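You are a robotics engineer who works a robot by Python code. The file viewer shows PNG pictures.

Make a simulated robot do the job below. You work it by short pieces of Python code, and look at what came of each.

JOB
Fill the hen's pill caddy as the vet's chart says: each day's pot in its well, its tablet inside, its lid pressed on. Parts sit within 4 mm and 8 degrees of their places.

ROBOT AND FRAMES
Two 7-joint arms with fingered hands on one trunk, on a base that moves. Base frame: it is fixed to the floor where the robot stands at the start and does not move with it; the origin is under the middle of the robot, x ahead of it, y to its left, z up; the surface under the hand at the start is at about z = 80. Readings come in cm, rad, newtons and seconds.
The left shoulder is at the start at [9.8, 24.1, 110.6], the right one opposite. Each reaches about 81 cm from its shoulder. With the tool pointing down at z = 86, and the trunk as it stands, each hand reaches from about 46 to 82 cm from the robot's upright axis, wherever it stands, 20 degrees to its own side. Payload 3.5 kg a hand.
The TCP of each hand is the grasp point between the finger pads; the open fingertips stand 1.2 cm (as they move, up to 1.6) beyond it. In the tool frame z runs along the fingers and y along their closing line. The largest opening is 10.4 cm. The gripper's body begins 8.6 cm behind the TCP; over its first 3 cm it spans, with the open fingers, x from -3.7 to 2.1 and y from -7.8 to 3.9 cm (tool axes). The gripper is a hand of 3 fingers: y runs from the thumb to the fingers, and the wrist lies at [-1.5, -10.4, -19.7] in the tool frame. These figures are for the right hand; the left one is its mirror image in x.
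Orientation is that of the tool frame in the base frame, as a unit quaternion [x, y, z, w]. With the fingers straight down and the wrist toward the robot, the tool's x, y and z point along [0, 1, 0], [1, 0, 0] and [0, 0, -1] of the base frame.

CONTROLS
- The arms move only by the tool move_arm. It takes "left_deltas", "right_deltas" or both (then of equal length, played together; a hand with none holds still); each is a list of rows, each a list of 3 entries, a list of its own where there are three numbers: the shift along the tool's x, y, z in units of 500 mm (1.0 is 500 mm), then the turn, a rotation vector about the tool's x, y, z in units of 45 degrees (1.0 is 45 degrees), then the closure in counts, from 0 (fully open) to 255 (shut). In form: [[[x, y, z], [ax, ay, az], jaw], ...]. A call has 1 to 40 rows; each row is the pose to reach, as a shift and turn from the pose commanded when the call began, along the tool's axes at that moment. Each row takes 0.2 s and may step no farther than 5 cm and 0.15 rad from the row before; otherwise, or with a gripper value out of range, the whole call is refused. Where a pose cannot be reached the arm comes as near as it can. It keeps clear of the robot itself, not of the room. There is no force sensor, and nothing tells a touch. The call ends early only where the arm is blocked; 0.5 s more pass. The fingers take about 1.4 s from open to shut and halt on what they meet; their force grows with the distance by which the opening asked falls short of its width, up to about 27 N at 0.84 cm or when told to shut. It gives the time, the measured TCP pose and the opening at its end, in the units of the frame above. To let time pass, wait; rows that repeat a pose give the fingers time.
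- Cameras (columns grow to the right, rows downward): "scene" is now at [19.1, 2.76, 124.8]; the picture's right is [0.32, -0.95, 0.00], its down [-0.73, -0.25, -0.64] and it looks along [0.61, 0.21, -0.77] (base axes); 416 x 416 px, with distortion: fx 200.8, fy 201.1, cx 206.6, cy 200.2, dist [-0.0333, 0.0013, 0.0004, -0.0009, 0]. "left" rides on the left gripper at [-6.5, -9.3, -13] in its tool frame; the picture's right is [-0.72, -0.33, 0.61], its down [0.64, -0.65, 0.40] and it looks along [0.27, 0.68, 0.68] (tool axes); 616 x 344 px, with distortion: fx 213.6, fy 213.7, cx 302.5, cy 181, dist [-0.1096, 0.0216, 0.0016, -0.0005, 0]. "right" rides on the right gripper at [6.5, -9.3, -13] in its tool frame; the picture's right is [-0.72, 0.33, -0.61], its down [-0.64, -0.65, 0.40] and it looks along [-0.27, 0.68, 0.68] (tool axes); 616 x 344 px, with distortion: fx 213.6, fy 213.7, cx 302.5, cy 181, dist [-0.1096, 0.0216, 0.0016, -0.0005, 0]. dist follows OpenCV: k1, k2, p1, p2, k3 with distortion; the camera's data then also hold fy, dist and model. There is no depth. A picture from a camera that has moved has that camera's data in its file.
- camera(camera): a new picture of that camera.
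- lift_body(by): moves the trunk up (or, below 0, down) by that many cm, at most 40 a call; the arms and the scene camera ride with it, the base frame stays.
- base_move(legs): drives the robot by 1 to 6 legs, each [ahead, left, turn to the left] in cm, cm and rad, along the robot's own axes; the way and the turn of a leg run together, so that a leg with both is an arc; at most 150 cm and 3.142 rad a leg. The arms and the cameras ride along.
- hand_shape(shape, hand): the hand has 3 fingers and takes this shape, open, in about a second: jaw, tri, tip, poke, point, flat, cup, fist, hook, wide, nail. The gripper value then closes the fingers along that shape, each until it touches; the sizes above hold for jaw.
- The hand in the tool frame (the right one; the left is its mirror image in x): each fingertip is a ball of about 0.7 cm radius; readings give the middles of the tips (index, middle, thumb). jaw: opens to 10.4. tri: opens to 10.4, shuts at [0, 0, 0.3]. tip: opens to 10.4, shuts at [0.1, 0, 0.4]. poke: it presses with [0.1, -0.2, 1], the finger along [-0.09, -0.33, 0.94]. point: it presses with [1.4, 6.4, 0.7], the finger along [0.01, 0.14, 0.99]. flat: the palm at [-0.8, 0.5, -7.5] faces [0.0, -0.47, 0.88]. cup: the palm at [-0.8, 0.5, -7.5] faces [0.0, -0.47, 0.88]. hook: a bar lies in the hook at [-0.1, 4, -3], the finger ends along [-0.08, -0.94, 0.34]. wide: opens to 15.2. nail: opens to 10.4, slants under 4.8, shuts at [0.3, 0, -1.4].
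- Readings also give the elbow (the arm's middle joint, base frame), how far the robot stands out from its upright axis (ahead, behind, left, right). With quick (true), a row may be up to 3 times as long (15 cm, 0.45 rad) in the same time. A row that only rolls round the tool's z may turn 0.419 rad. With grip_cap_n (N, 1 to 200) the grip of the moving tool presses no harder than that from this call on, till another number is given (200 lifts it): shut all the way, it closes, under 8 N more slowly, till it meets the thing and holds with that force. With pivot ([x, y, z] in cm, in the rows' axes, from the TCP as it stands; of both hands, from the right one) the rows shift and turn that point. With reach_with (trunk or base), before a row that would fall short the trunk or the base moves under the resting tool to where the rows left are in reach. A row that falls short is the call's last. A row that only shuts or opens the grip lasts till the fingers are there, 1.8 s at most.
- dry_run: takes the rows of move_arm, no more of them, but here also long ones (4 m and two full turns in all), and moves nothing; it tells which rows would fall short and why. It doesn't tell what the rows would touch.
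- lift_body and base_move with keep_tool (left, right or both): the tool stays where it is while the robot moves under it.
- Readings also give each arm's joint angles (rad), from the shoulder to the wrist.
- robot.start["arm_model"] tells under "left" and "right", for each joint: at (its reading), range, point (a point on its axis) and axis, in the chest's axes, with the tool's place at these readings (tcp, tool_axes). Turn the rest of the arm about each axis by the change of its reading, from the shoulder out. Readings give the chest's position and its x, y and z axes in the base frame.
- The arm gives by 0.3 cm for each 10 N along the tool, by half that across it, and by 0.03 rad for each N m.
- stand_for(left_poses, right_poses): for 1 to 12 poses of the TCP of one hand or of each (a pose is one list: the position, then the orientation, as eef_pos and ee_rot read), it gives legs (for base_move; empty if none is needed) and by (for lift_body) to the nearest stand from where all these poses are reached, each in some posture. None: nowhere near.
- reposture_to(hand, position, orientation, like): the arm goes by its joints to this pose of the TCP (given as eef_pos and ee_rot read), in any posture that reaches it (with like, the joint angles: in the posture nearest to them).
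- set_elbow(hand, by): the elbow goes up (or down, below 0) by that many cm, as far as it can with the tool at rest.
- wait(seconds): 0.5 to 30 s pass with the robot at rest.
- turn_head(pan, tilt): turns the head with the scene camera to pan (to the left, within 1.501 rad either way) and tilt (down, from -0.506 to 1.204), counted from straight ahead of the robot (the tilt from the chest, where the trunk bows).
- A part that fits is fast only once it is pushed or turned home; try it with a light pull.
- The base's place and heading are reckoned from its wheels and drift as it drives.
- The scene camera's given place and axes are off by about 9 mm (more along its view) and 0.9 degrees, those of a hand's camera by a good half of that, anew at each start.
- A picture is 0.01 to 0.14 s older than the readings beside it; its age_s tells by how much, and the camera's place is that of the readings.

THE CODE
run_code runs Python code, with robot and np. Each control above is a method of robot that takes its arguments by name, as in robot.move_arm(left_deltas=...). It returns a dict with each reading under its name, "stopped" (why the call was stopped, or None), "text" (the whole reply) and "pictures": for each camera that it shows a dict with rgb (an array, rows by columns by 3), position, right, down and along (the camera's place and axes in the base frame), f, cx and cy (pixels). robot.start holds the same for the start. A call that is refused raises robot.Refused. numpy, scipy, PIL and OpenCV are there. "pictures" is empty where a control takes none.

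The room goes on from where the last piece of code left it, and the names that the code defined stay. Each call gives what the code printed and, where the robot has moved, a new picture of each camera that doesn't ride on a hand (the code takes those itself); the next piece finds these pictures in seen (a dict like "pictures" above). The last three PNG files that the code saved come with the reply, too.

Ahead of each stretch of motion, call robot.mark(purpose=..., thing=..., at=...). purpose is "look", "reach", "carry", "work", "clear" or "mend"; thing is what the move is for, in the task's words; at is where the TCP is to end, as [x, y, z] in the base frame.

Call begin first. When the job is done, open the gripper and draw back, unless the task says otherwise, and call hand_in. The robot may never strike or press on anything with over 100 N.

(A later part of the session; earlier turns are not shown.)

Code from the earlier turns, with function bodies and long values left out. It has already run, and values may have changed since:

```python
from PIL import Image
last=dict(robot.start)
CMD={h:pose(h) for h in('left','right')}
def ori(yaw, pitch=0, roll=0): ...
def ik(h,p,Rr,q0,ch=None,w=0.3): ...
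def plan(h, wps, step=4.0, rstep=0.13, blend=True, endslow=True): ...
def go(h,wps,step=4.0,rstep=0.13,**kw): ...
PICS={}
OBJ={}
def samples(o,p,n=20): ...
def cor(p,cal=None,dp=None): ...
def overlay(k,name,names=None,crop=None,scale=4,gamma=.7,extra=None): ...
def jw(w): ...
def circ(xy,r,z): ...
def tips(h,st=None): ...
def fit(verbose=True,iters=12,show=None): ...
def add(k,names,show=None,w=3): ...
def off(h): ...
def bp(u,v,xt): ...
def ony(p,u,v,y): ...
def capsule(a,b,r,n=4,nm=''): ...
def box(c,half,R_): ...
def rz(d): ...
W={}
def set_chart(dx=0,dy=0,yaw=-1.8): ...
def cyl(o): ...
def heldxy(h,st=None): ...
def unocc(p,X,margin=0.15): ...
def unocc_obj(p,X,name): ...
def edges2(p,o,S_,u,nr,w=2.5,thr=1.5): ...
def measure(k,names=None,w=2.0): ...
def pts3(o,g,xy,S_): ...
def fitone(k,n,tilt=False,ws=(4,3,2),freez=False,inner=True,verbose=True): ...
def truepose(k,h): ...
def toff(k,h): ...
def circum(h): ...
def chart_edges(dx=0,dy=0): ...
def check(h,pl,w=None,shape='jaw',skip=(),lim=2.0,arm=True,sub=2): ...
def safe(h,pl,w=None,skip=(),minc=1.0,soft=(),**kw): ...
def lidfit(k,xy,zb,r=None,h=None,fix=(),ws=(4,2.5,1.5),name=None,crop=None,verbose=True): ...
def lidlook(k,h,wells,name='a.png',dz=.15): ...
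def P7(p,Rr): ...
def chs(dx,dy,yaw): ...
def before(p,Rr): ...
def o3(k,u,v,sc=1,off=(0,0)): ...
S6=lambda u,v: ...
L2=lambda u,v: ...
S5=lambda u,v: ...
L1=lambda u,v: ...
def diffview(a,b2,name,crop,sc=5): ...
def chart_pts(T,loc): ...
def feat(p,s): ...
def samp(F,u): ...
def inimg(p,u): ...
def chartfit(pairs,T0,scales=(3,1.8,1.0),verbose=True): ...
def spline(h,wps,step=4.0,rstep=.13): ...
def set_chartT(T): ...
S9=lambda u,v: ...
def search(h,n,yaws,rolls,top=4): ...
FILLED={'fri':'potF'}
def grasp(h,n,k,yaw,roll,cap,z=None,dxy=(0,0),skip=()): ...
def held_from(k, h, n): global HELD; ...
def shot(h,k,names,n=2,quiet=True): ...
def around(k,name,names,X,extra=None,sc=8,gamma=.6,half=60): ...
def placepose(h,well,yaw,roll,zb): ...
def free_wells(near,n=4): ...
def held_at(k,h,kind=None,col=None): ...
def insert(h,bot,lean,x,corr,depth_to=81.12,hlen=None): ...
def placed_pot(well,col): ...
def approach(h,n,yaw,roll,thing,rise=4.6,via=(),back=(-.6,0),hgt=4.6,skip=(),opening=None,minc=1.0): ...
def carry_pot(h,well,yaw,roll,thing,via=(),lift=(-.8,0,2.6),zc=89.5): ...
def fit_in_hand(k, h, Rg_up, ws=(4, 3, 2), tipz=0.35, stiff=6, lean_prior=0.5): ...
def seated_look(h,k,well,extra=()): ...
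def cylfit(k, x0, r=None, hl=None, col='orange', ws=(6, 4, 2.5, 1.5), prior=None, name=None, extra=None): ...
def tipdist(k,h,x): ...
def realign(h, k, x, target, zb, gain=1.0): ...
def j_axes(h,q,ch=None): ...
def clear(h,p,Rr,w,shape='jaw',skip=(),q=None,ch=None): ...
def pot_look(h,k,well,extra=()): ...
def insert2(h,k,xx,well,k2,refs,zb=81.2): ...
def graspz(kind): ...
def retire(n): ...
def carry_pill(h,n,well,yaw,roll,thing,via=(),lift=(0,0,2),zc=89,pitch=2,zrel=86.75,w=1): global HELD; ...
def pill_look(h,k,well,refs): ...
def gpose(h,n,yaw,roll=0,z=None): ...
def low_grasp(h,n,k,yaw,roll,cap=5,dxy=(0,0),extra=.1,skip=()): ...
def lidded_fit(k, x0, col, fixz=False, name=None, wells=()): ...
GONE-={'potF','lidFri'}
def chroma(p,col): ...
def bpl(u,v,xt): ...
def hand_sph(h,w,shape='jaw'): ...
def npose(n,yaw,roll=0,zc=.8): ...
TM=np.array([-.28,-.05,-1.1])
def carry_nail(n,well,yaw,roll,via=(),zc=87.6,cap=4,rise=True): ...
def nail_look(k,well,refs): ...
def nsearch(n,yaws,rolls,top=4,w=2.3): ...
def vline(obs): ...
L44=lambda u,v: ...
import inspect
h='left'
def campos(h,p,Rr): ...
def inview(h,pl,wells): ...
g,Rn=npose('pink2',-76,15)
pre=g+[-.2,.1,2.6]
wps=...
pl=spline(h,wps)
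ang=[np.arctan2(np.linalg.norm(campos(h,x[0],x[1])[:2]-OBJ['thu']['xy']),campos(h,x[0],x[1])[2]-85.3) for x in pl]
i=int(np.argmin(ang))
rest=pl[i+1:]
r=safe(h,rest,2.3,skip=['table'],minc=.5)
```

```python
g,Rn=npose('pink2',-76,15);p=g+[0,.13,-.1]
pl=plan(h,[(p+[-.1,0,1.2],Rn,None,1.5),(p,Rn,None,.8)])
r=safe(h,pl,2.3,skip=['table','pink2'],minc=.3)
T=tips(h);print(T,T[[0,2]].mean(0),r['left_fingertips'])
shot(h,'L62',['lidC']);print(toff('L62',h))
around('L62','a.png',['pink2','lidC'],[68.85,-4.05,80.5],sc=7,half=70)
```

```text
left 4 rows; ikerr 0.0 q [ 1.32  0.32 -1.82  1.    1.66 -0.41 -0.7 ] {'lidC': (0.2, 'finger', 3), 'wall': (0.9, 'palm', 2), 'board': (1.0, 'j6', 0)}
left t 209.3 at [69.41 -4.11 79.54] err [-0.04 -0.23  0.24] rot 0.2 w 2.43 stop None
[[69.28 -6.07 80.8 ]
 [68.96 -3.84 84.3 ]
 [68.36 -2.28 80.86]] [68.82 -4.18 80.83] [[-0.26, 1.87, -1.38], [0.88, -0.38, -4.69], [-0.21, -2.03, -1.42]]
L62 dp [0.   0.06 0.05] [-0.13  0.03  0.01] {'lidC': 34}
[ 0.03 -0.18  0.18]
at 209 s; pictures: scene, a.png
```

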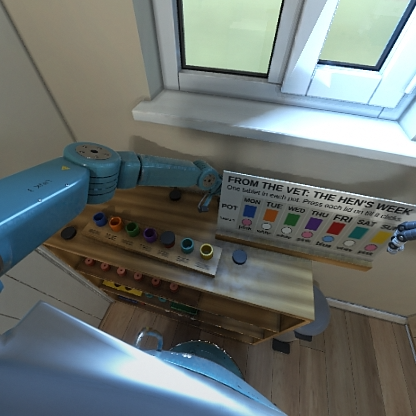

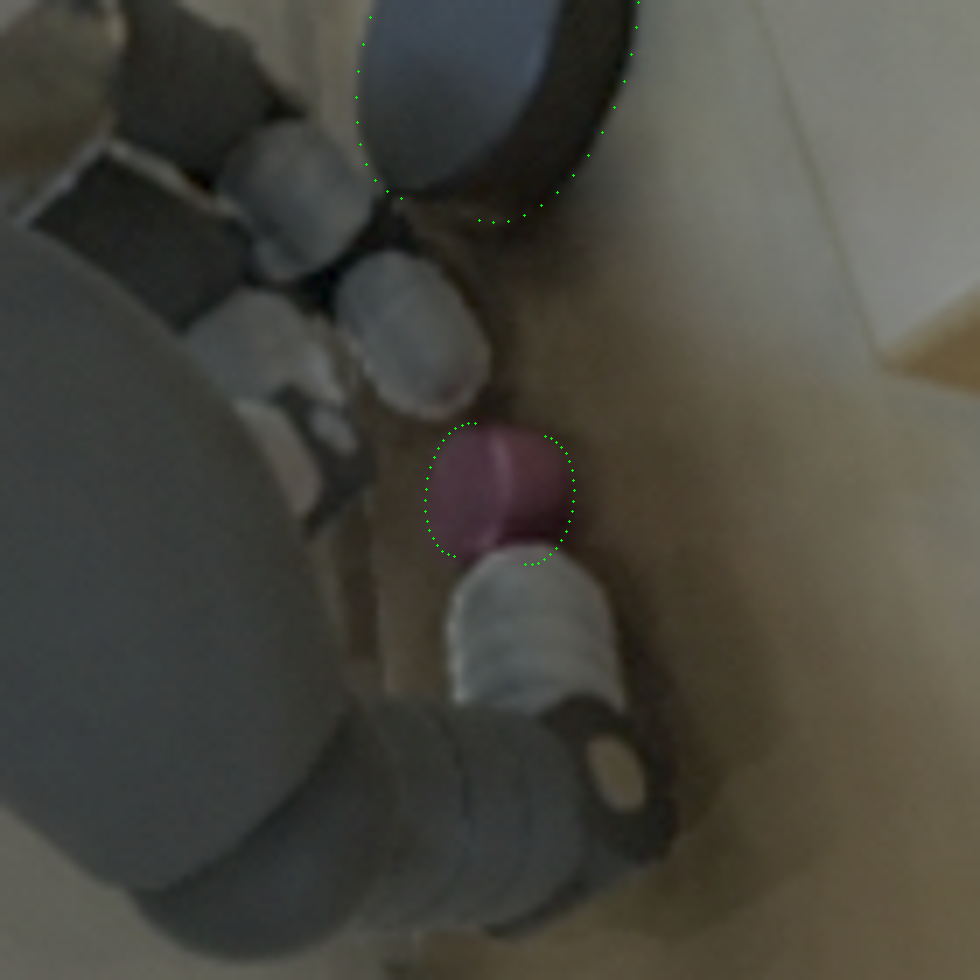

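```python
r=go(h,[(None,None,255)],grip_cap_n=5);print(r['left_fingertips'])
robot.mark(purpose='carry',thing='pink tablet (Sunday)',at=[48.4,0.8,85.2])
r=go(h,[(CMD[h][0]+[-.1,0.1,2.4],None,None,.85)]);print(r['left_fingertips'])
shot(h,'L63',['lidC'])
around('L63','a.png',['lidC'],tips(h)[[0,2]].mean(0),sc=7,half=70)
retire('pink2')
for yaw,roll in [(-25,15),(-35,15),(-45,15),(-55,15),(-65,15),(-15,15)]:
    Rr=ori(yaw,0,roll);tg=np.r_[OBJ['pot_sun']['xy'],86.2]-Rr.apply(TM);q,e=ik(h,tg,Rr,np.array([1.15,1.11,-1.83,2.36,0.08,-1.36,1.14]))
    print(yaw,q,e,{k:v for k,v in clear(h,tg,Rr,2.4,q=q).items() if v[0]<3})
```

```text
left t 210.4 at [69.32 -4.05 79.45] err [-0.13 -0.17  0.15] rot 0.3 w 1.36 stop None
[[-0.28, 1.23, -1.53], [0.89, -0.45, -4.95], [-0.38, -1.42, -1.56]]
left t 211.4 at [69.33 -3.89 81.71] err [-0.02 -0.11  0.01] rot 0.4 w 1.08 stop None
[[-0.24, 1.26, -1.29], [0.82, -0.4, -5.39], [-0.21, -1.48, -1.57]]
L63 dp [ 0.02  0.05 -0.  ] [-0.1   0.03  0.02] {'lidC': 38}
-25 [ 1.1   0.56 -1.69  2.19  0.24 -1.61  1.28] 0.003840122796809161 {'pot_sun': (0.5, 'finger')}
-35 [ 1.14  0.62 -1.73  2.22  0.24 -1.46  1.16] 0.0029842622962283094 {'pot_sat': (2.8, 'thumb'), 'pot_sun': (0.5, 'finger')}
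-45 [ 1.19  0.68 -1.78  2.23  0.26 -1.29  1.04] 0.002570662080224944 {'pot_sat': (2.4, 'thumb'), 'pot_sun': (0.5, 'finger')}
-55 [ 1.25  0.73 -1.82  2.22  0.29 -1.11  0.9 ] 0.0033663082171306266 {'pot_sat': (1.9, 'thumb'), 'pot_sun': (0.5, 'finger')}
-65 [ 1.32  0.77 -1.88  2.21  0.35 -0.93  0.76] 0.00541710813262801 {'pot_sat': (1.4, 'thumb'), 'pot_sun': (0.5, 'finger')}
-15 [ 1.06  0.49 -1.65  2.15  0.25 -1.76  1.38] 0.0046751593279212795 {'pot_sun': (0.5, 'finger')}
at 211 s; pictures: scene, a.png
```

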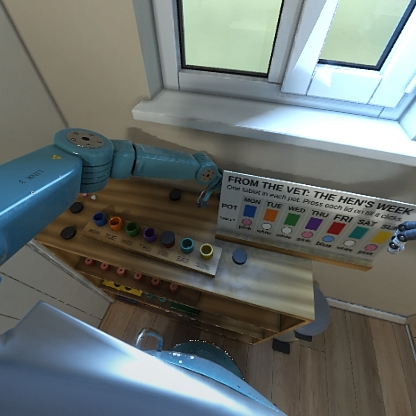

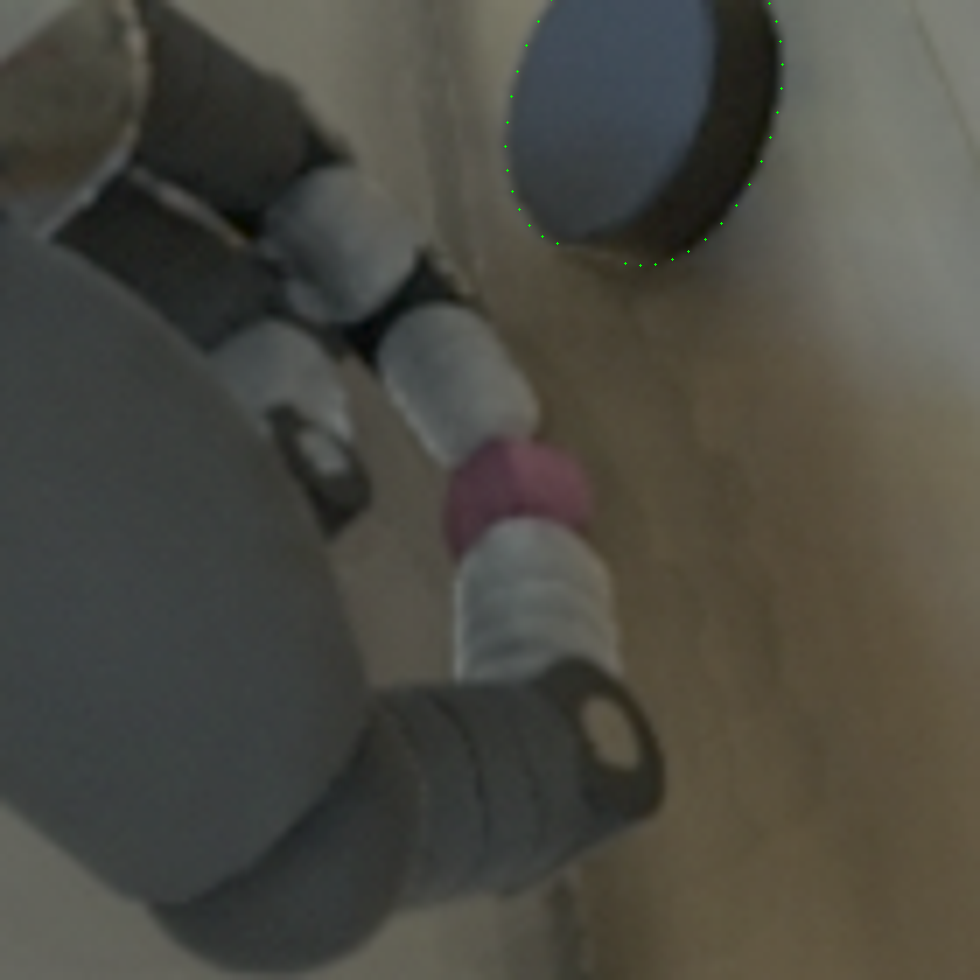

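```python
def carry_nail2(well,yaw,roll,via,zc=87.6,cap=4,dxy=(0,0),come=(1.5,0),minc=.5):
    h='left';Rr=ori(yaw,0,roll);c=OBJ[FILLED[well]]['xy'];tg=np.r_[c,86.0]-Rr.apply(TM+[0,.12,.05])+np.r_[dxy,0]
    pl=spline(h,list(via)+[(np.r_[tg[:2]+come,zc],Rr),(tg+[0,0,1],Rr,None,2),(tg,Rr,None,1.2)])
    r=safe(h,pl,1.2,minc=minc,skip=['table'],grip_cap_n=cap);print(r[h+'_fingertips'],r[h+'_joint angles']);return r
r=carry_nail2('sun',-55,15,[([68.6,0,84.5],None,None,2.5),([65,6,87.5],ori(-72,0,15)),([57,6,88],ori(-62,0,15))],come=(1.2,.8))
d=nail_look('L64','sun',['pot_sun','lidA'])
```

```text
left 12 rows; ikerr 0.01 q [ 1.16  0.74 -1.74  2.22  0.29 -1.13  0.84] {'pot_sun': (0.4, 'finger', 11), 'board': (0.9, 'finger', 6), 'wall': (1.1, 'palm', 0), 'pot_sat': (1.8, 'thumb', 11)}
left t 214.8 at [48.54  0.73 84.97] err [ 0.08  0.01 -0.09] rot 0.3 w 1.0 stop None
[[-0.27, 1.05, -1.5], [0.83, -0.37, -5.44], [-0.24, -1.47, -1.47]] [1.232, 0.735, -1.806, 2.22, 0.297, -1.103, 0.888]
L64 dp [-0.05  0.06 -0.06] [-0.01  0.02  0.08] {'pot_sun': 19, 'lidA': 40}
tablet [48.03  0.62 86.03] pot [48.05  0.33] corr [ 0.02 -0.28] w 1.0
at 215 s; pictures: scene, a.png
```

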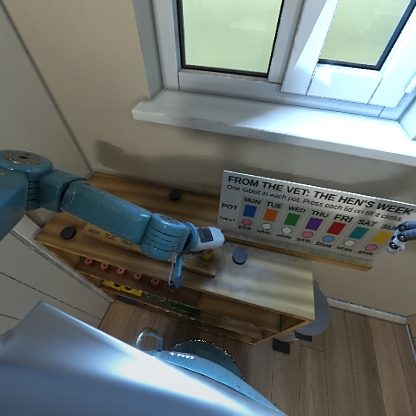

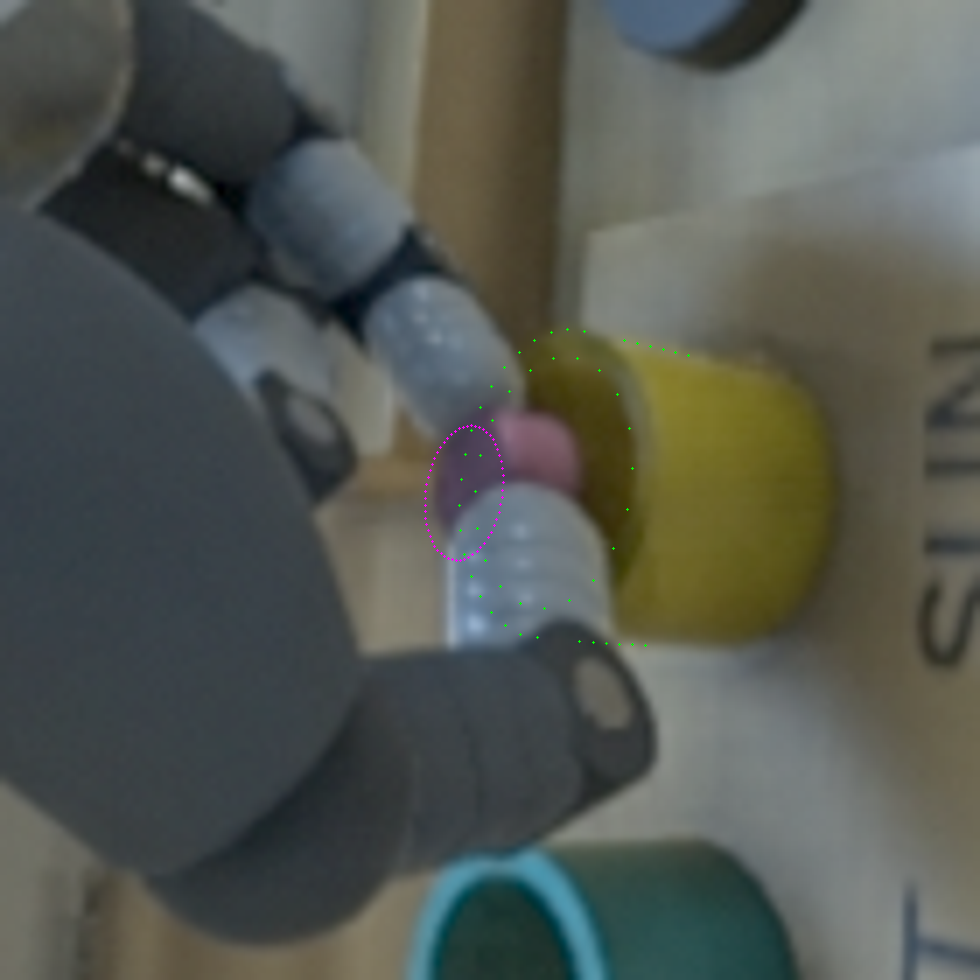

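```python
robot.mark(purpose='clear',thing='pink tablet (Sunday)',at=list(CMD[h][0]))
r=go(h,[(None,None,jw(2.4))]);print(r['left_fingertips'])
shot(h,'L65',['pot_sun','lidA'])
around('L65','a.png',[],[48.05,.33,85],sc=7,half=70)
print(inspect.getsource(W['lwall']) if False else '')
nsearch('whiteL',range(-40,70,10),[0,8,15])
GONE.add('whiteL');nsearch('pinkL',range(-40,90,10),[-10,0,10,15]);GONE.discard('whiteL')
print(last['base'] if 'base' in last else [k for k in last.keys()])
```

```text
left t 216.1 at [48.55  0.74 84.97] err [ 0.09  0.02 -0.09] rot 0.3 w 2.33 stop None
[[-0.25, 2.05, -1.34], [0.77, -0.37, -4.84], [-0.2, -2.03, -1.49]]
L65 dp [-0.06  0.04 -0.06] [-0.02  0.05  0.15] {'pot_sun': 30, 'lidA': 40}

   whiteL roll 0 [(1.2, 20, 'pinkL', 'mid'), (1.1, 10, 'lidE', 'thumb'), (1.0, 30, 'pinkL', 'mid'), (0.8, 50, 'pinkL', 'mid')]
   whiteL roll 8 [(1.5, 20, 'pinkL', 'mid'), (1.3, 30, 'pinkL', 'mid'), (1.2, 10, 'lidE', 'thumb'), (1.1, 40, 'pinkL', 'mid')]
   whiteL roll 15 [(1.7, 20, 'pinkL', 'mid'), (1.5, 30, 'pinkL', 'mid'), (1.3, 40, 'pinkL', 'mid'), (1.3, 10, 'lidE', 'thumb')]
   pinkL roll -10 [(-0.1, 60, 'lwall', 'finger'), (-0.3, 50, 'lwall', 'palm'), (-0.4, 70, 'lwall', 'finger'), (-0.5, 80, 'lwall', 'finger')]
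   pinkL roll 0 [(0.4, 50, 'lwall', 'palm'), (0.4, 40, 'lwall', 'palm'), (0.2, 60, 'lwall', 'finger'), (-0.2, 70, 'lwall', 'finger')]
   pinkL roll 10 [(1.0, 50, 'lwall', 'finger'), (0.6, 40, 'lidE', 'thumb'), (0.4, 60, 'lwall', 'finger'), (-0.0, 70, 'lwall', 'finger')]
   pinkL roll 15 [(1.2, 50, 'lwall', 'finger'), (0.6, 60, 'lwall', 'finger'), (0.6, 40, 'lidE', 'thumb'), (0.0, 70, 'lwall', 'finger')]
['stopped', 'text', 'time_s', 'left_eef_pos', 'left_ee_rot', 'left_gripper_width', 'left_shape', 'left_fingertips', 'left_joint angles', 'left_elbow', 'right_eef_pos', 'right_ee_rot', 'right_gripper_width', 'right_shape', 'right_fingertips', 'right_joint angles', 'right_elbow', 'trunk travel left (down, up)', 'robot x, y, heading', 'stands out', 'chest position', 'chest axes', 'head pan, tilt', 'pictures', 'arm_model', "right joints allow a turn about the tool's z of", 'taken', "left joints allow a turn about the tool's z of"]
at 216 s; pictures: scene, a.png
```

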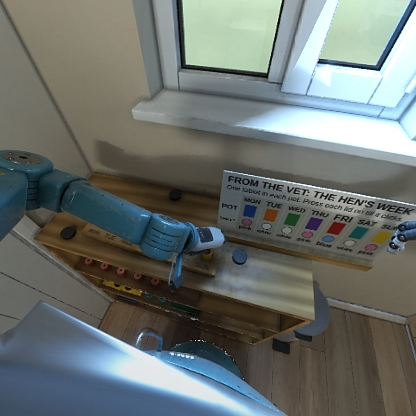

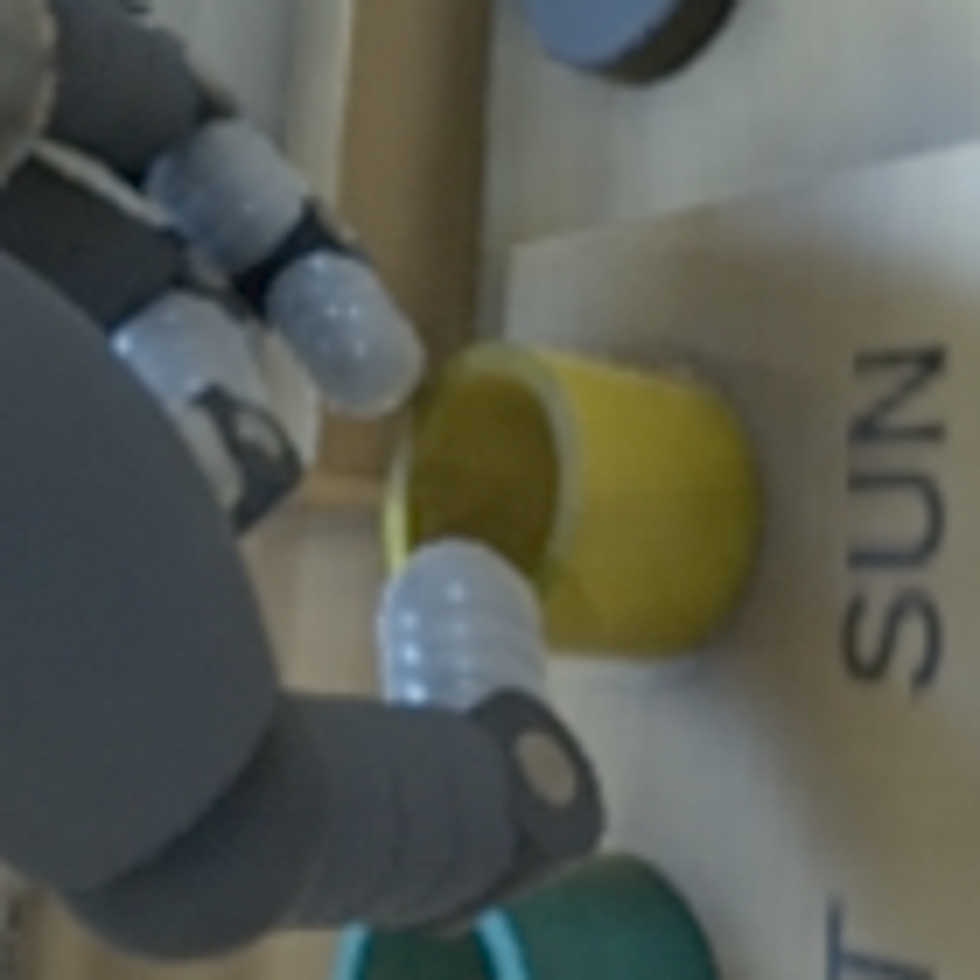

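```python
q0=np.array(last['left_joint angles'])
for n,yaw,roll in [('whiteL',20,0),('whiteL',20,10),('whiteL',25,10),('pinkL',50,10),('pinkL',45,10)]:
    g,Rn=npose(n,yaw,roll);pre=g+[-.2,0,2.6]
    wps=[(CMD[h][0]+[1,0,2.5],None,None,3),([58,10,89],ori(-25,0,12)),([60,32,88.5],ori(yaw-15,0,roll)),(pre+[0,-1,2],Rn,None,3),(pre,Rn,None,1.5),(g,Rn,None,1.5)]
    pl=spline(h,wps);print(n,yaw,roll);check(h,pl,2.3,skip=['table',n]+(['whiteL'] if n=='pinkL' else []),lim=3)
g,Rn=npose('whiteL',20,10);pre=g+[-.2,0,2.6]
wps=[(CMD[h][0]+[1,0,2.5],None,None,3),([58,10,89],ori(-25,0,12)),([60,32,88.5],ori(5,0,10)),(pre+[0,-1,2],Rn,None,3),(pre,Rn,None,1.5)]
inview(h,spline(h,wps),['sun','sat'])
```

```text
whiteL 20 0
left 21 rows; ikerr 0.0 q [ 1.1   1.32 -1.69  1.39  0.71 -0.44  1.24] {'pot_sun': (0.9, 'finger', 0), 'pinkL': (1.2, 'mid', 20), 'board': (1.8, 'finger', 3), 'lidE': (1.8, 'thumb', 20), 'pot_sat': (2.0, 'thumb', 0)}
whiteL 20 10
left 21 rows; ikerr 0.0 q [ 1.12  1.28 -1.69  1.43  0.58 -0.66  1.27] {'pot_sun': (0.9, 'finger', 0), 'pinkL': (1.6, 'mid', 20), 'board': (1.8, 'finger', 3), 'lidE': (1.9, 'thumb', 20), 'pot_sat': (2.0, 'thumb', 0)}
whiteL 25 10
left 21 rows; ikerr 0.0 q [ 1.12  1.26 -1.68  1.44  0.58 -0.73  1.34] {'pot_sun': (0.9, 'finger', 0), 'pinkL': (1.4, 'mid', 20), 'board': (1.8, 'finger', 3), 'pot_sat': (2.0, 'thumb', 0), 'lidE': (2.3, 'thumb', 20)}
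pinkL 50 10
left 24 rows; ikerr 0.0 q [ 1.1   1.16 -1.58  1.24  0.71 -0.97  1.51] {'pot_sun': (0.9, 'finger', 0), 'lwall': (1.0, 'finger', 22), 'lidE': (1.3, 'thumb', 23), 'board': (1.8, 'finger', 3), 'pot_sat': (2.0, 'thumb', 0)}
pinkL 45 10
left 24 rows; ikerr 0.0 q [ 1.1   1.19 -1.6   1.27  0.69 -0.9   1.46] {'lidE': (0.9, 'thumb', 23), 'pot_sun': (0.9, 'finger', 0), 'lwall': (1.2, 'palm', 21), 'board': (1.8, 'finger', 3), 'pot_sat': (2.0, 'thumb', 0)}
0 [48.85  0.72 86.03] cam [35.61  2.81 96.91] {'sun': 47, 'sat': 49}
1 [50.18  1.55 87.57] cam [36.89  3.06 98.48] {'sun': 41, 'sat': 42}
2 [52.14  3.64 88.01] cam [38.85  3.68 99.01] {'sun': 35, 'sat': 36}
3 [54.16  5.83 88.35] cam [41.05  4.34 99.47] {'sun': 29, 'sat': 28}
4 [56.17  8.02 88.69] cam [43.43  5.04 99.93] {'sun': 24, 'sat': 19}
5 [57.81 10.57 88.94] cam [ 45.56   6.24 100.29] {'sun': 23, 'sat': 11}
6 [58.38 14.17 88.91] cam [ 46.61   8.77 100.32] {'sun': 29, 'sat': 12}
7 [58.73 17.98 88.82] cam [ 47.51  11.6  100.28] {'sun': 37, 'sat': 20}
8 [59.07 21.78 88.73] cam [ 48.48  14.49 100.24] {'sun': 43, 'sat': 29}
9 [59.42 25.59 88.65] cam [ 49.54  17.44 100.21] {'sun': 49, 'sat': 37}
10 [59.76 29.4  88.56] cam [ 50.68  20.46 100.19] {'sun': 53, 'sat': 44}
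11 [60.03 32.8  88.18] cam [51.66 23.24 99.85] {'sun': 58, 'sat': 49}
12 [60.18 35.57 87.33] cam [52.32 25.59 99.  ] {'sun': 61, 'sat': 55}
13 [60.32 38.29 86.44] cam [52.98 27.91 98.12] {'sun': 65, 'sat': 59}
14 [60.46 41.   85.55] cam [53.66 30.26 97.23] {'sun': 68, 'sat': 64}
15 [60.6  43.71 84.67] cam [54.35 32.64 96.34] {'sun': 71, 'sat': 67}
16 [60.69 45.85 83.66] cam [54.86 34.56 95.34] {'sun': 73, 'sat': 70}
17 [60.71 46.67 82.46] cam [54.93 35.35 94.14] {'sun': 76, 'sat': 73}
18 [60.71 46.93 81.94] cam [54.93 35.61 93.62] {'sun': 77, 'sat': 74}
at 216 s; pictures: none, as the robot has not moved
```

```python
g,Rn=npose('whiteL',22,8);pre=g+[-.2,0,2.6]
robot.mark(purpose='reach',thing='white tablet (Tuesday)',at=list(g))
wps=[(CMD[h][0]+[1,0,2.5],None,None,3),([57,9,89.5],ori(-20,0,12)),([60,32,88.5],ori(7,0,8)),(pre+[0,-1,2],Rn,None,3),(pre,Rn,None,1.5)]
pl=spline(h,wps);check(h,pl,2.3,skip=['table'])
def bestrow(pl,w,h='left'):
    ang=[np.arctan2(np.linalg.norm(campos(h,x[0],x[1])[:2]-OBJ[w]['xy']),campos(h,x[0],x[1])[2]-85.3) for x in pl];i=int(np.argmin(ang));print(i,np.degrees(ang[i]));return i
i=bestrow(pl,'sun')
r=safe(h,pl[:i+1],2.3,skip=['table'],minc=.5)
shot(h,'L66',[],n=4);Image.fromarray((255*(PICS['L66']['rgb']/255)**.6).astype('uint8')).resize((1232,688)).save('b.png')
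rest=pl[i+1:]
```

```text
left 20 rows; ikerr 0.0 q [ 1.15  1.34 -1.65  1.51  0.64 -0.7   1.24] {'pot_sun': (0.9, 'finger', 0), 'board': (1.8, 'finger', 4), 'whiteL': (1.9, 'finger', 19)}
6 19.267485261047813
left 7 rows; ikerr 0.0 q [ 1.3   0.89 -1.63  2.14  0.49 -1.31  1.17] {'pot_sun': (0.9, 'finger', 0), 'board': (1.8, 'finger', 4)}
left t 218.0 at [57.26 10.56 89.52] err [ 0.08 -0.09  0.11] rot 0.4 w 2.37 stop None
at 218 s; pictures: scene, b.png
```

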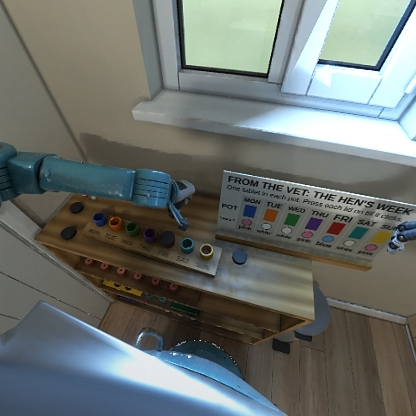

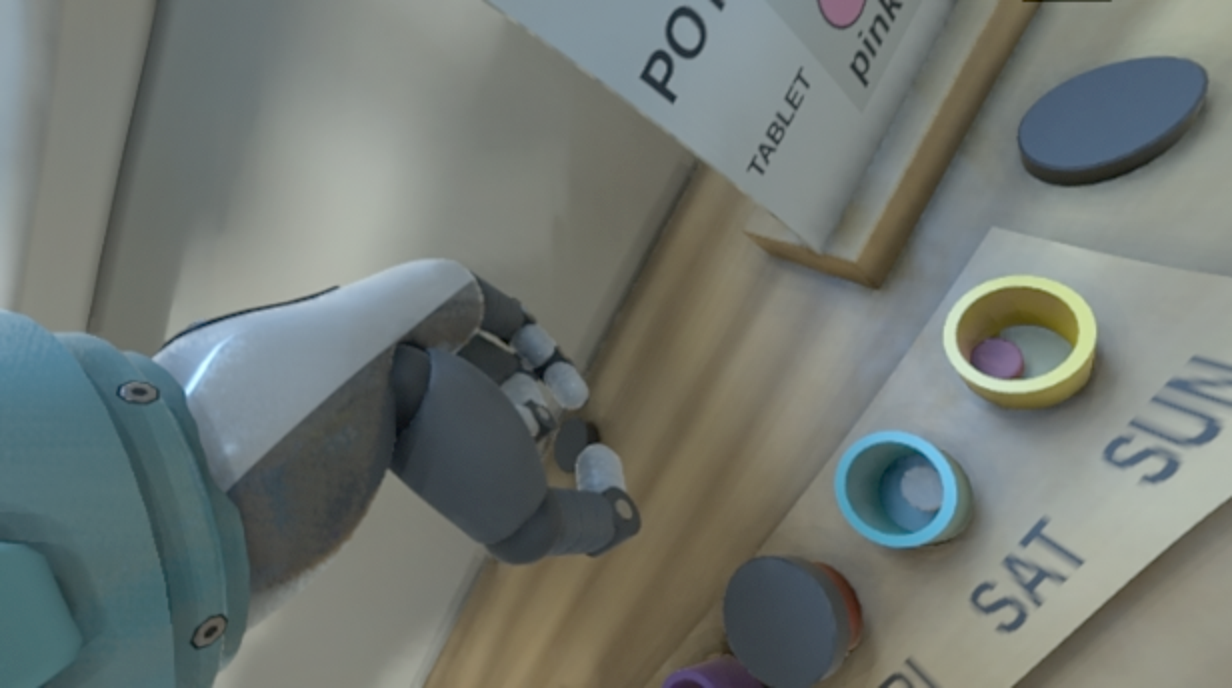

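```python
r=safe(h,rest,2.3,skip=['table'],minc=.5);print(r['left_joint angles'])
shot(h,'L67',['whiteL','pinkL','lidE']);print(toff('L67',h),OBJ['whiteL']['xy'],OBJ['pinkL']['xy'],OBJ['lidE']['xy'])
around('L67','a.png',['whiteL','pinkL','lidE'],[61,46.5,80.5],sc=5,half=100)
```

```text
left 13 rows; ikerr 0.0 q [ 1.13  1.34 -1.63  1.5   0.64 -0.7   1.23] {'whiteL': (1.9, 'finger', 12)}
left t 221.1 at [60.48 46.68 82.06] err [-0.23 -0.2   0.13] rot 0.3 w 2.37 stop None
[1.141, 1.342, -1.637, 1.52, 0.641, -0.714, 1.243]
L67 dp [ 0.01 -0.   -0.02] [0.04 0.   0.02] {'whiteL': 40, 'pinkL': 15, 'lidE': 24}
[-0.22 -0.22  0.14] [60.98 46.46] [61.37 50.26] [55.21 49.69]
at 221 s; pictures: scene, a.png
```

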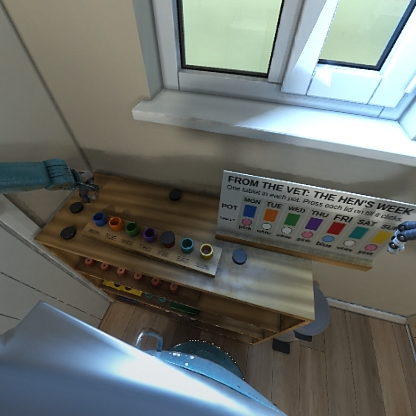

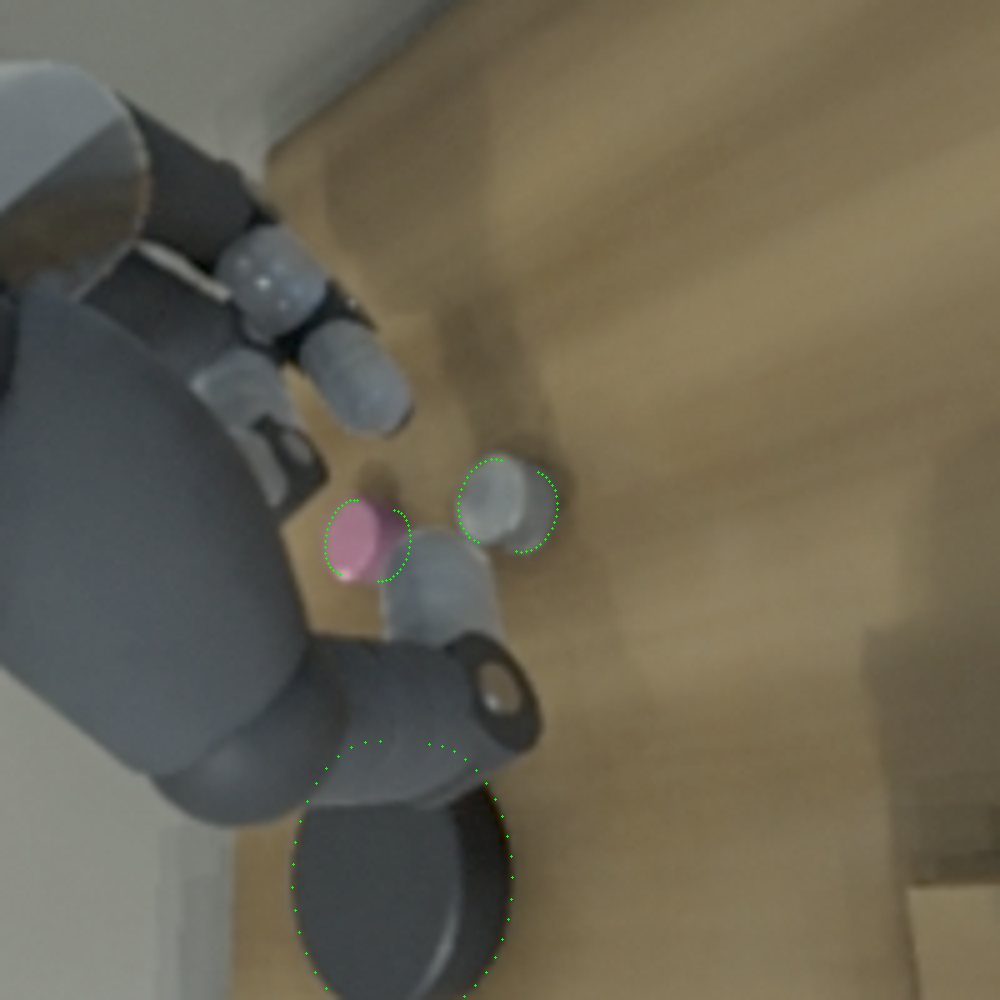

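```python
g,Rn=npose('whiteL',22,8);p=g-toff('L67',h)*[1,1,0]+[0,0,-.1]
pl=plan(h,[(p+[0,0,1.2],Rn,None,1.5),(p,Rn,None,.8)])
r=safe(h,pl,2.3,skip=['table','whiteL'],minc=.3)
T=tips(h);print(T,T[[0,2]].mean(0),r['left_fingertips'])
shot(h,'L68',['lidE']);print(toff('L68',h))
around('L68','a.png',['whiteL','pinkL'],[61,46.5,80.5],sc=7,half=70)
```

```text
left 4 rows; ikerr 0.0 q [ 1.09  1.27 -1.65  1.4   0.61 -0.64  1.28] {'pinkL': (1.3, 'mid', 3), 'lidE': (1.9, 'thumb', 3)}
left t 222.3 at [60.98 47.01 79.6 ] err [-0.16 -0.1   0.37] rot 0.4 w 2.36 stop None
[[62.84 47.41 80.83]
 [60.55 46.96 84.31]
 [59.26 45.86 81.05]] [61.05 46.64 80.94] [[-0.16, 1.87, -1.27], [0.78, -0.43, -4.65], [-0.2, -2.03, -1.49]]
L68 dp [-0.03  0.01  0.03] [ 0.01 -0.    0.  ] {'lidE': 26}
[-0.14 -0.06  0.37]
at 222 s; pictures: scene, a.png
```

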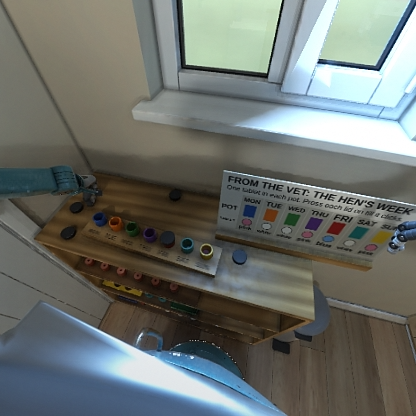

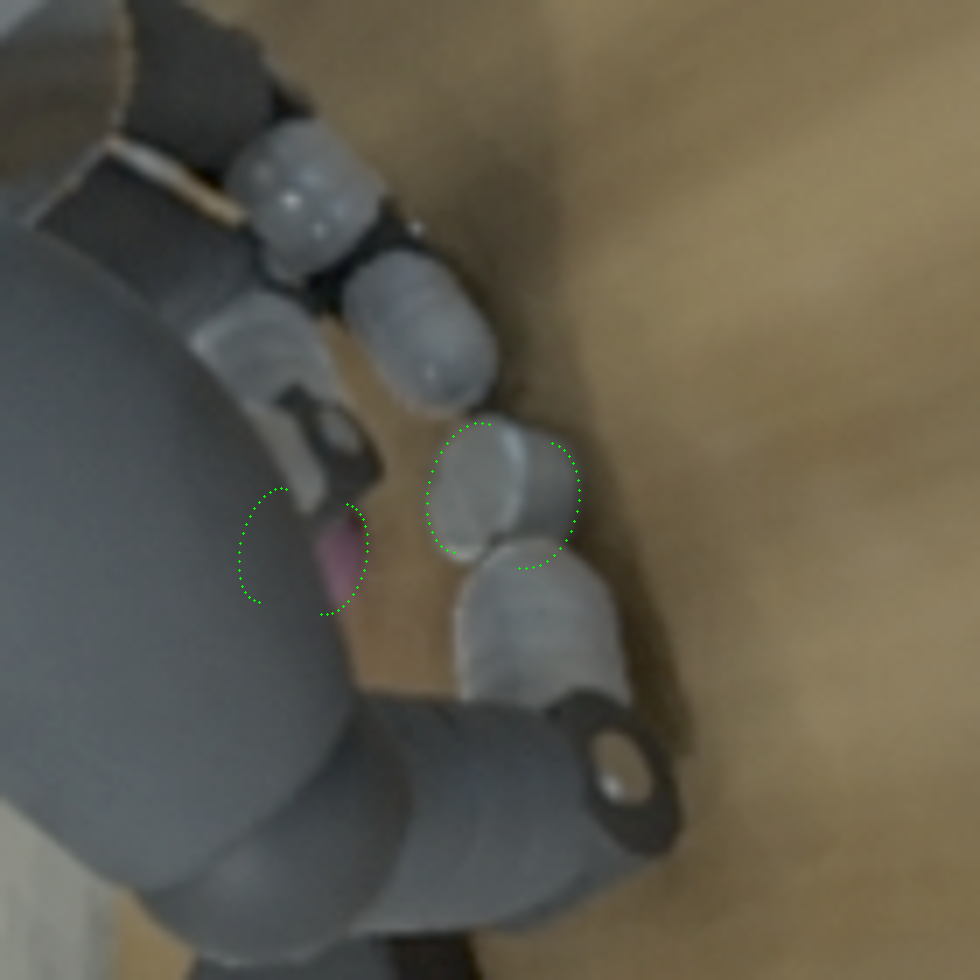

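```python
r=go(h,[(None,None,255)],grip_cap_n=5);print(r['left_fingertips'])
robot.mark(purpose='carry',thing='white tablet (Tuesday)',at=[50.6,30.5,85.0])
r=go(h,[(CMD[h][0]+[0,0,2.4],None,None,.85)]);print(r['left_fingertips'])
shot(h,'L69',['lidE'])
around('L69','a.png',['lidE','pinkL'],tips(h)[[0,2]].mean(0),sc=7,half=70)
retire('whiteL')
for yaw,roll in [(22,8),(10,8),(0,8),(-10,8)]:
    Rr=ori(yaw,0,roll);tg=np.r_[OBJ['pot_tue']['xy'],86.2]-Rr.apply(TM);q,e=ik(h,tg,Rr,np.array([1.15,1.11,-1.83,2.36,0.08,-1.36,1.14]))
    print(yaw,q,e,{k:v for k,v in clear(h,tg,Rr,2.4,q=q).items() if v[0]<3})
```

```text
left t 223.4 at [61.02 46.88 79.42] err [-0.12 -0.23  0.19] rot 0.5 w 1.35 stop None
[[-0.41, 1.24, -1.38], [0.79, -0.41, -4.98], [-0.26, -1.49, -1.62]]
left t 224.5 at [61.03 46.93 81.97] err [-0.11 -0.18  0.34] rot 0.2 w 1.06 stop None
[[-0.32, 1.19, -1.31], [0.78, -0.38, -5.7], [-0.26, -1.37, -1.51]]
L69 dp [0.03 0.04 0.03] [-0.03  0.09 -0.05] {'lidE': 30}
22 [ 1.15  1.37 -1.72  2.24  0.35 -1.3   1.7 ] 0.0018143170405169144 {'pot_tue': (0.5, 'thumb')}
10 [ 1.17  1.44 -1.76  2.24  0.3  -1.11  1.54] 0.0024410774162661603 {'pot_tue': (0.5, 'thumb')}
0 [ 1.18  1.49 -1.78  2.23  0.28 -0.94  1.39] 0.0036415882945073394 {'pot_tue': (0.5, 'thumb')}
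-10 [ 1.19  1.53 -1.79  2.2   0.3  -0.77  1.21] 0.0052677949544124945 {'pot_tue': (0.5, 'thumb')}
at 224 s; pictures: scene, a.png
```

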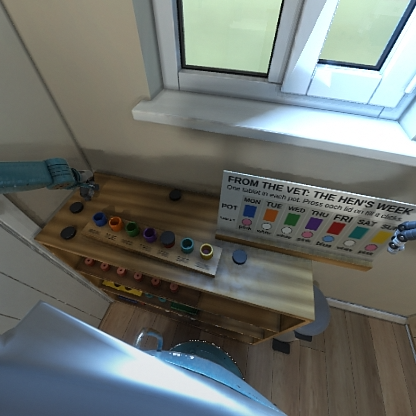

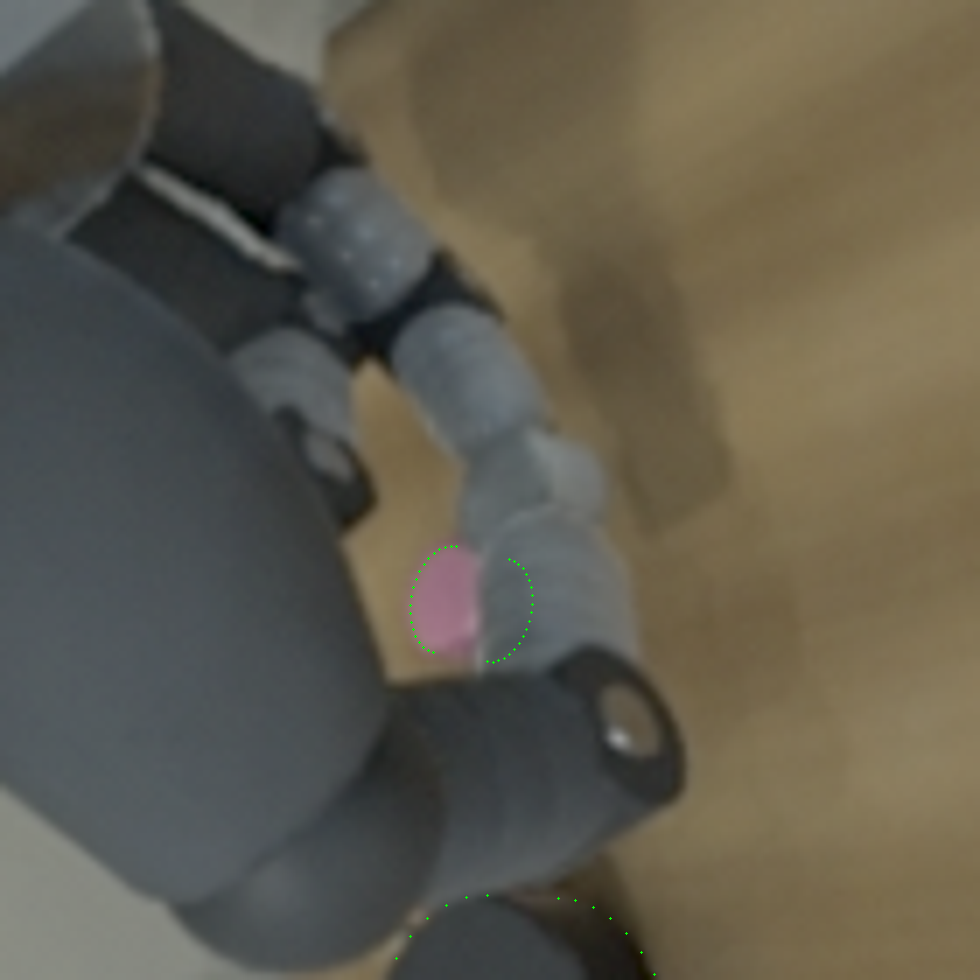

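```python
r=carry_nail2('tue',10,8,[([60,44.5,85.5],None,None,3),([56,36,88],ori(14,0,8))],come=(1.2,1.2))
d=nail_look('L70','tue',['pot_tue','pot_wed','pot_thu'])
```

```text
left 10 rows; ikerr 0.0 q [ 1.08  1.44 -1.67  2.24  0.29 -1.11  1.53] {'pot_tue': (0.4, 'finger', 9)}
left t 226.9 at [50.38 30.22 84.96] err [-0.01 -0.27 -0.04] rot 0.2 w 1.09 stop None
[[-0.25, 1.17, -1.47], [0.87, -0.3, -5.57], [-0.26, -1.37, -1.51]] [1.021, 1.429, -1.602, 2.243, 0.3, -1.127, 1.52]
L70 dp [-0.02 -0.06  0.04] [ 0.03 -0.06  0.  ] {'pot_tue': 16, 'pot_wed': 50, 'pot_thu': 46}
tablet [50.52 29.81 86.04] pot [50.53 30.08] corr [0.01 0.26] w 1.09
at 227 s; pictures: scene, a.png
```

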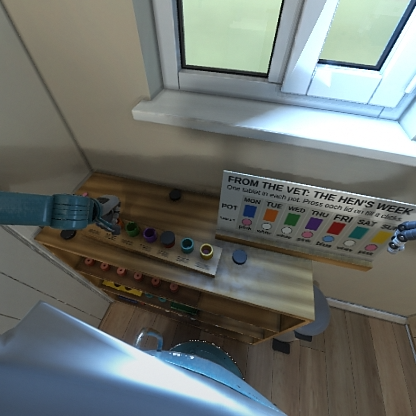

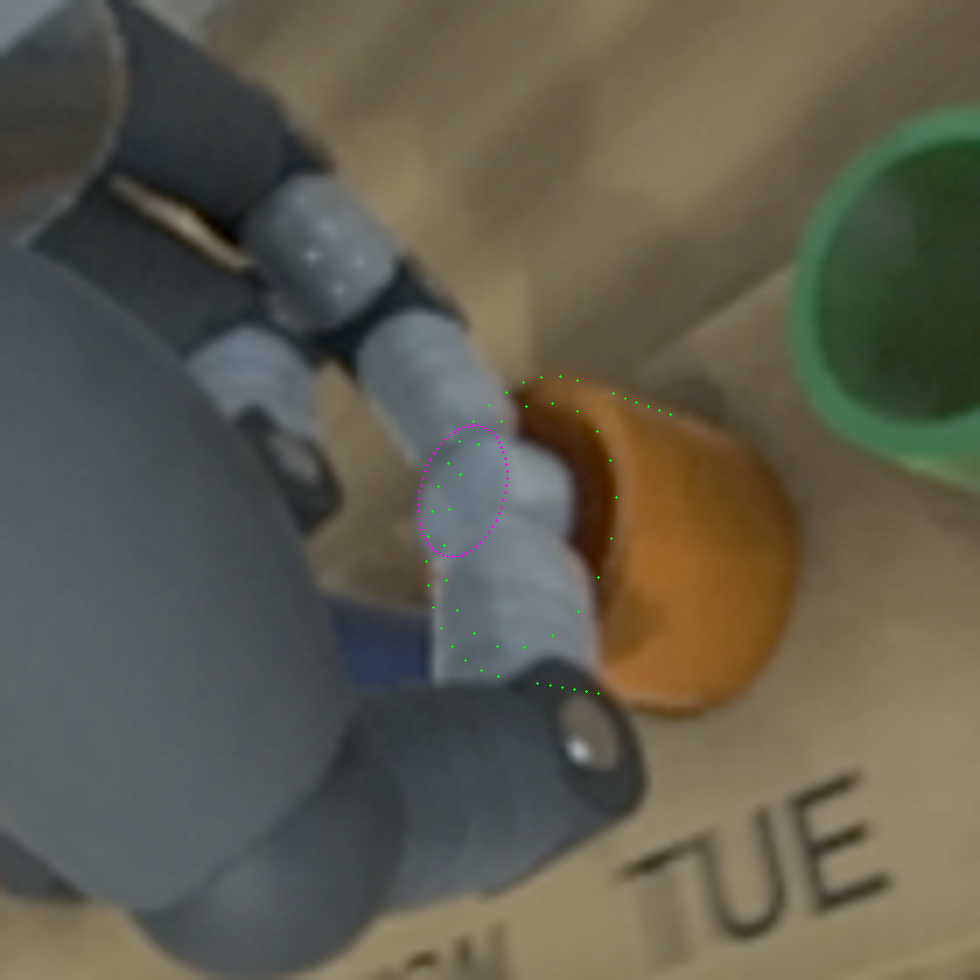

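```python
robot.mark(purpose='clear',thing='white tablet (Tuesday)',at=list(CMD[h][0]+[0,.25,0]))
r=go(h,[(CMD[h][0]+[0,.25,0],None,None),(None,None,jw(2.4))]);print(r['left_fingertips'])
shot(h,'L71',['pot_tue','pot_wed','pot_thu'])
around('L71','a.png',[],[50.53,30.08,85],sc=7,half=70)
g,Rn=npose('pinkL',50,10);pre=g+[-.2,-.2,2.6]
wps=[(CMD[h][0]+[1,0,2.5],None,None,3),([58,39,89],ori(25,0,9)),(pre+[-.3,-1.5,2],Rn,None,3),(pre,Rn,None,1.5)]
pl=spline(h,wps);check(h,pl,2.3,skip=['table']);inview(h,pl,['tue'])
```

```text
left t 228.2 at [50.5  30.47 85.08] err [ 0.11 -0.27  0.08] rot 0.2 w 2.34 stop None
[[-0.22, 1.98, -1.3], [0.84, -0.23, -4.86], [-0.27, -2.02, -1.49]]
L71 dp [-0.03 -0.02  0.07] [-0.02 -0.05  0.08] {'pot_tue': 26, 'pot_wed': 51, 'pot_thu': 47}
left 11 rows; ikerr 0.0 q [ 1.09  1.22 -1.5   1.34  0.71 -1.04  1.47] {'pot_tue': (0.9, 'thumb', 0), 'lwall': (1.3, 'finger', 10), 'pinkL': (1.9, 'finger', 10)}
0 [50.77 30.74 85.96] cam [43.05 21.   97.93] {'tue': 42}
1 [52.2  31.82 87.56] cam [44.82 21.8  99.52] {'tue': 35}
2 [54.45 34.56 88.19] cam [ 47.99  23.87 100.1 ] {'tue': 24}
3 [56.75 37.46 88.7 ] cam [ 51.33  26.15 100.56] {'tue': 14}
4 [58.27 40.15 88.37] cam [ 54.03  28.31 100.18] {'tue': 15}
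5 [58.95 42.64 87.15] cam [56.05 30.36 98.92] {'tue': 22}
6 [59.59 45.11 85.89] cam [58.08 32.55 97.63] {'tue': 33}
7 [60.23 47.56 84.63] cam [60.11 34.88 96.33] {'tue': 44}
8 [60.65 49.26 83.44] cam [61.27 36.57 95.12] {'tue': 52}
9 [60.81 50.09 82.39] cam [61.47 37.4  94.06] {'tue': 56}
10 [60.88 50.42 81.95] cam [61.54 37.73 93.62] {'tue': 58}
at 228 s; pictures: scene, a.png
```

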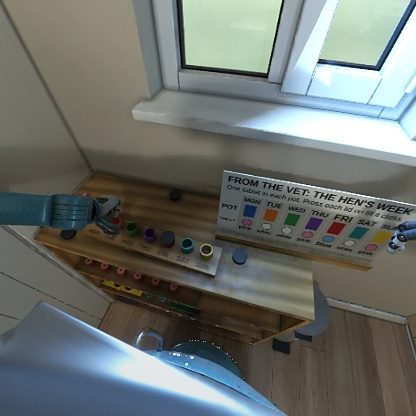

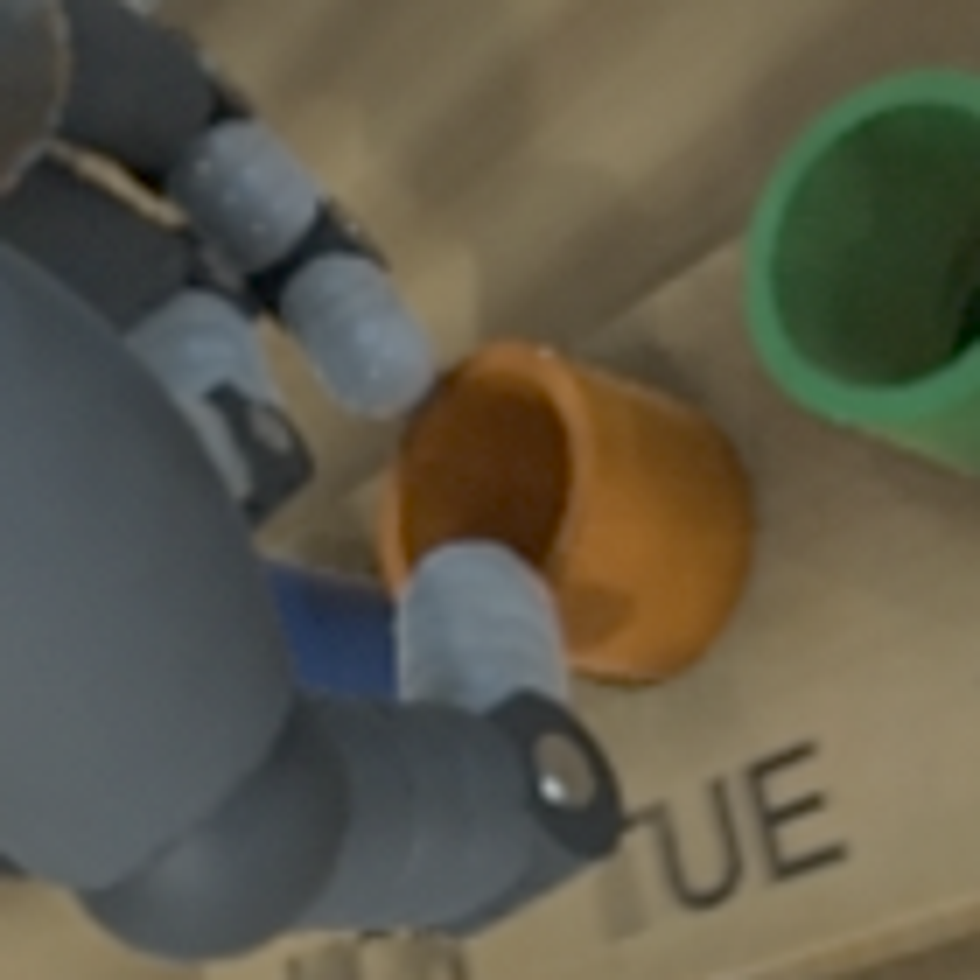

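```python
robot.mark(purpose='reach',thing='pink tablet (Monday)',at=list(g))
r=safe(h,pl[:4],2.3,skip=['table'],minc=.5)
shot(h,'L72',[],n=3);Image.fromarray((255*(PICS['L72']['rgb']/255)**.6).astype('uint8')).resize((1232,688)).save('b.png')
r=safe(h,pl[4:],2.3,skip=['table'],minc=.5);print(r['left_joint angles'])
shot(h,'L73',['pinkL']);print(toff('L73',h),OBJ['pinkL']['xy'],OBJ['lidE']['xy'])
around('L73','a.png',['pinkL','lidE'],[61.4,50.2,80.5],sc=5,half=100)
```

```text
left 4 rows; ikerr 0.0 q [ 1.15  1.44 -1.5   2.01  0.58 -1.13  1.38] {'pot_tue': (0.9, 'thumb', 0)}
left t 229.9 at [56.74 37.2  88.67] err [-0.01 -0.26 -0.03] rot 0.2 w 2.37 stop None
left 7 rows; ikerr 0.0 q [ 1.15  1.22 -1.59  1.34  0.72 -1.03  1.49] {'lwall': (1.3, 'finger', 6), 'pinkL': (1.9, 'finger', 6)}
left t 231.7 at [60.79 50.2  82.01] err [-0.09 -0.22  0.06] rot 0.3 w 2.37 stop None
[1.161, 1.216, -1.597, 1.339, 0.73, -1.03, 1.492]
L73 dp [ 0.03 -0.01  0.  ] [ 0.01  0.04 -0.  ] {'pinkL': 38}
[-0.07 -0.24  0.04] [61.37 50.24] [55.21 49.67]
at 232 s; pictures: scene, b.png, a.png
```

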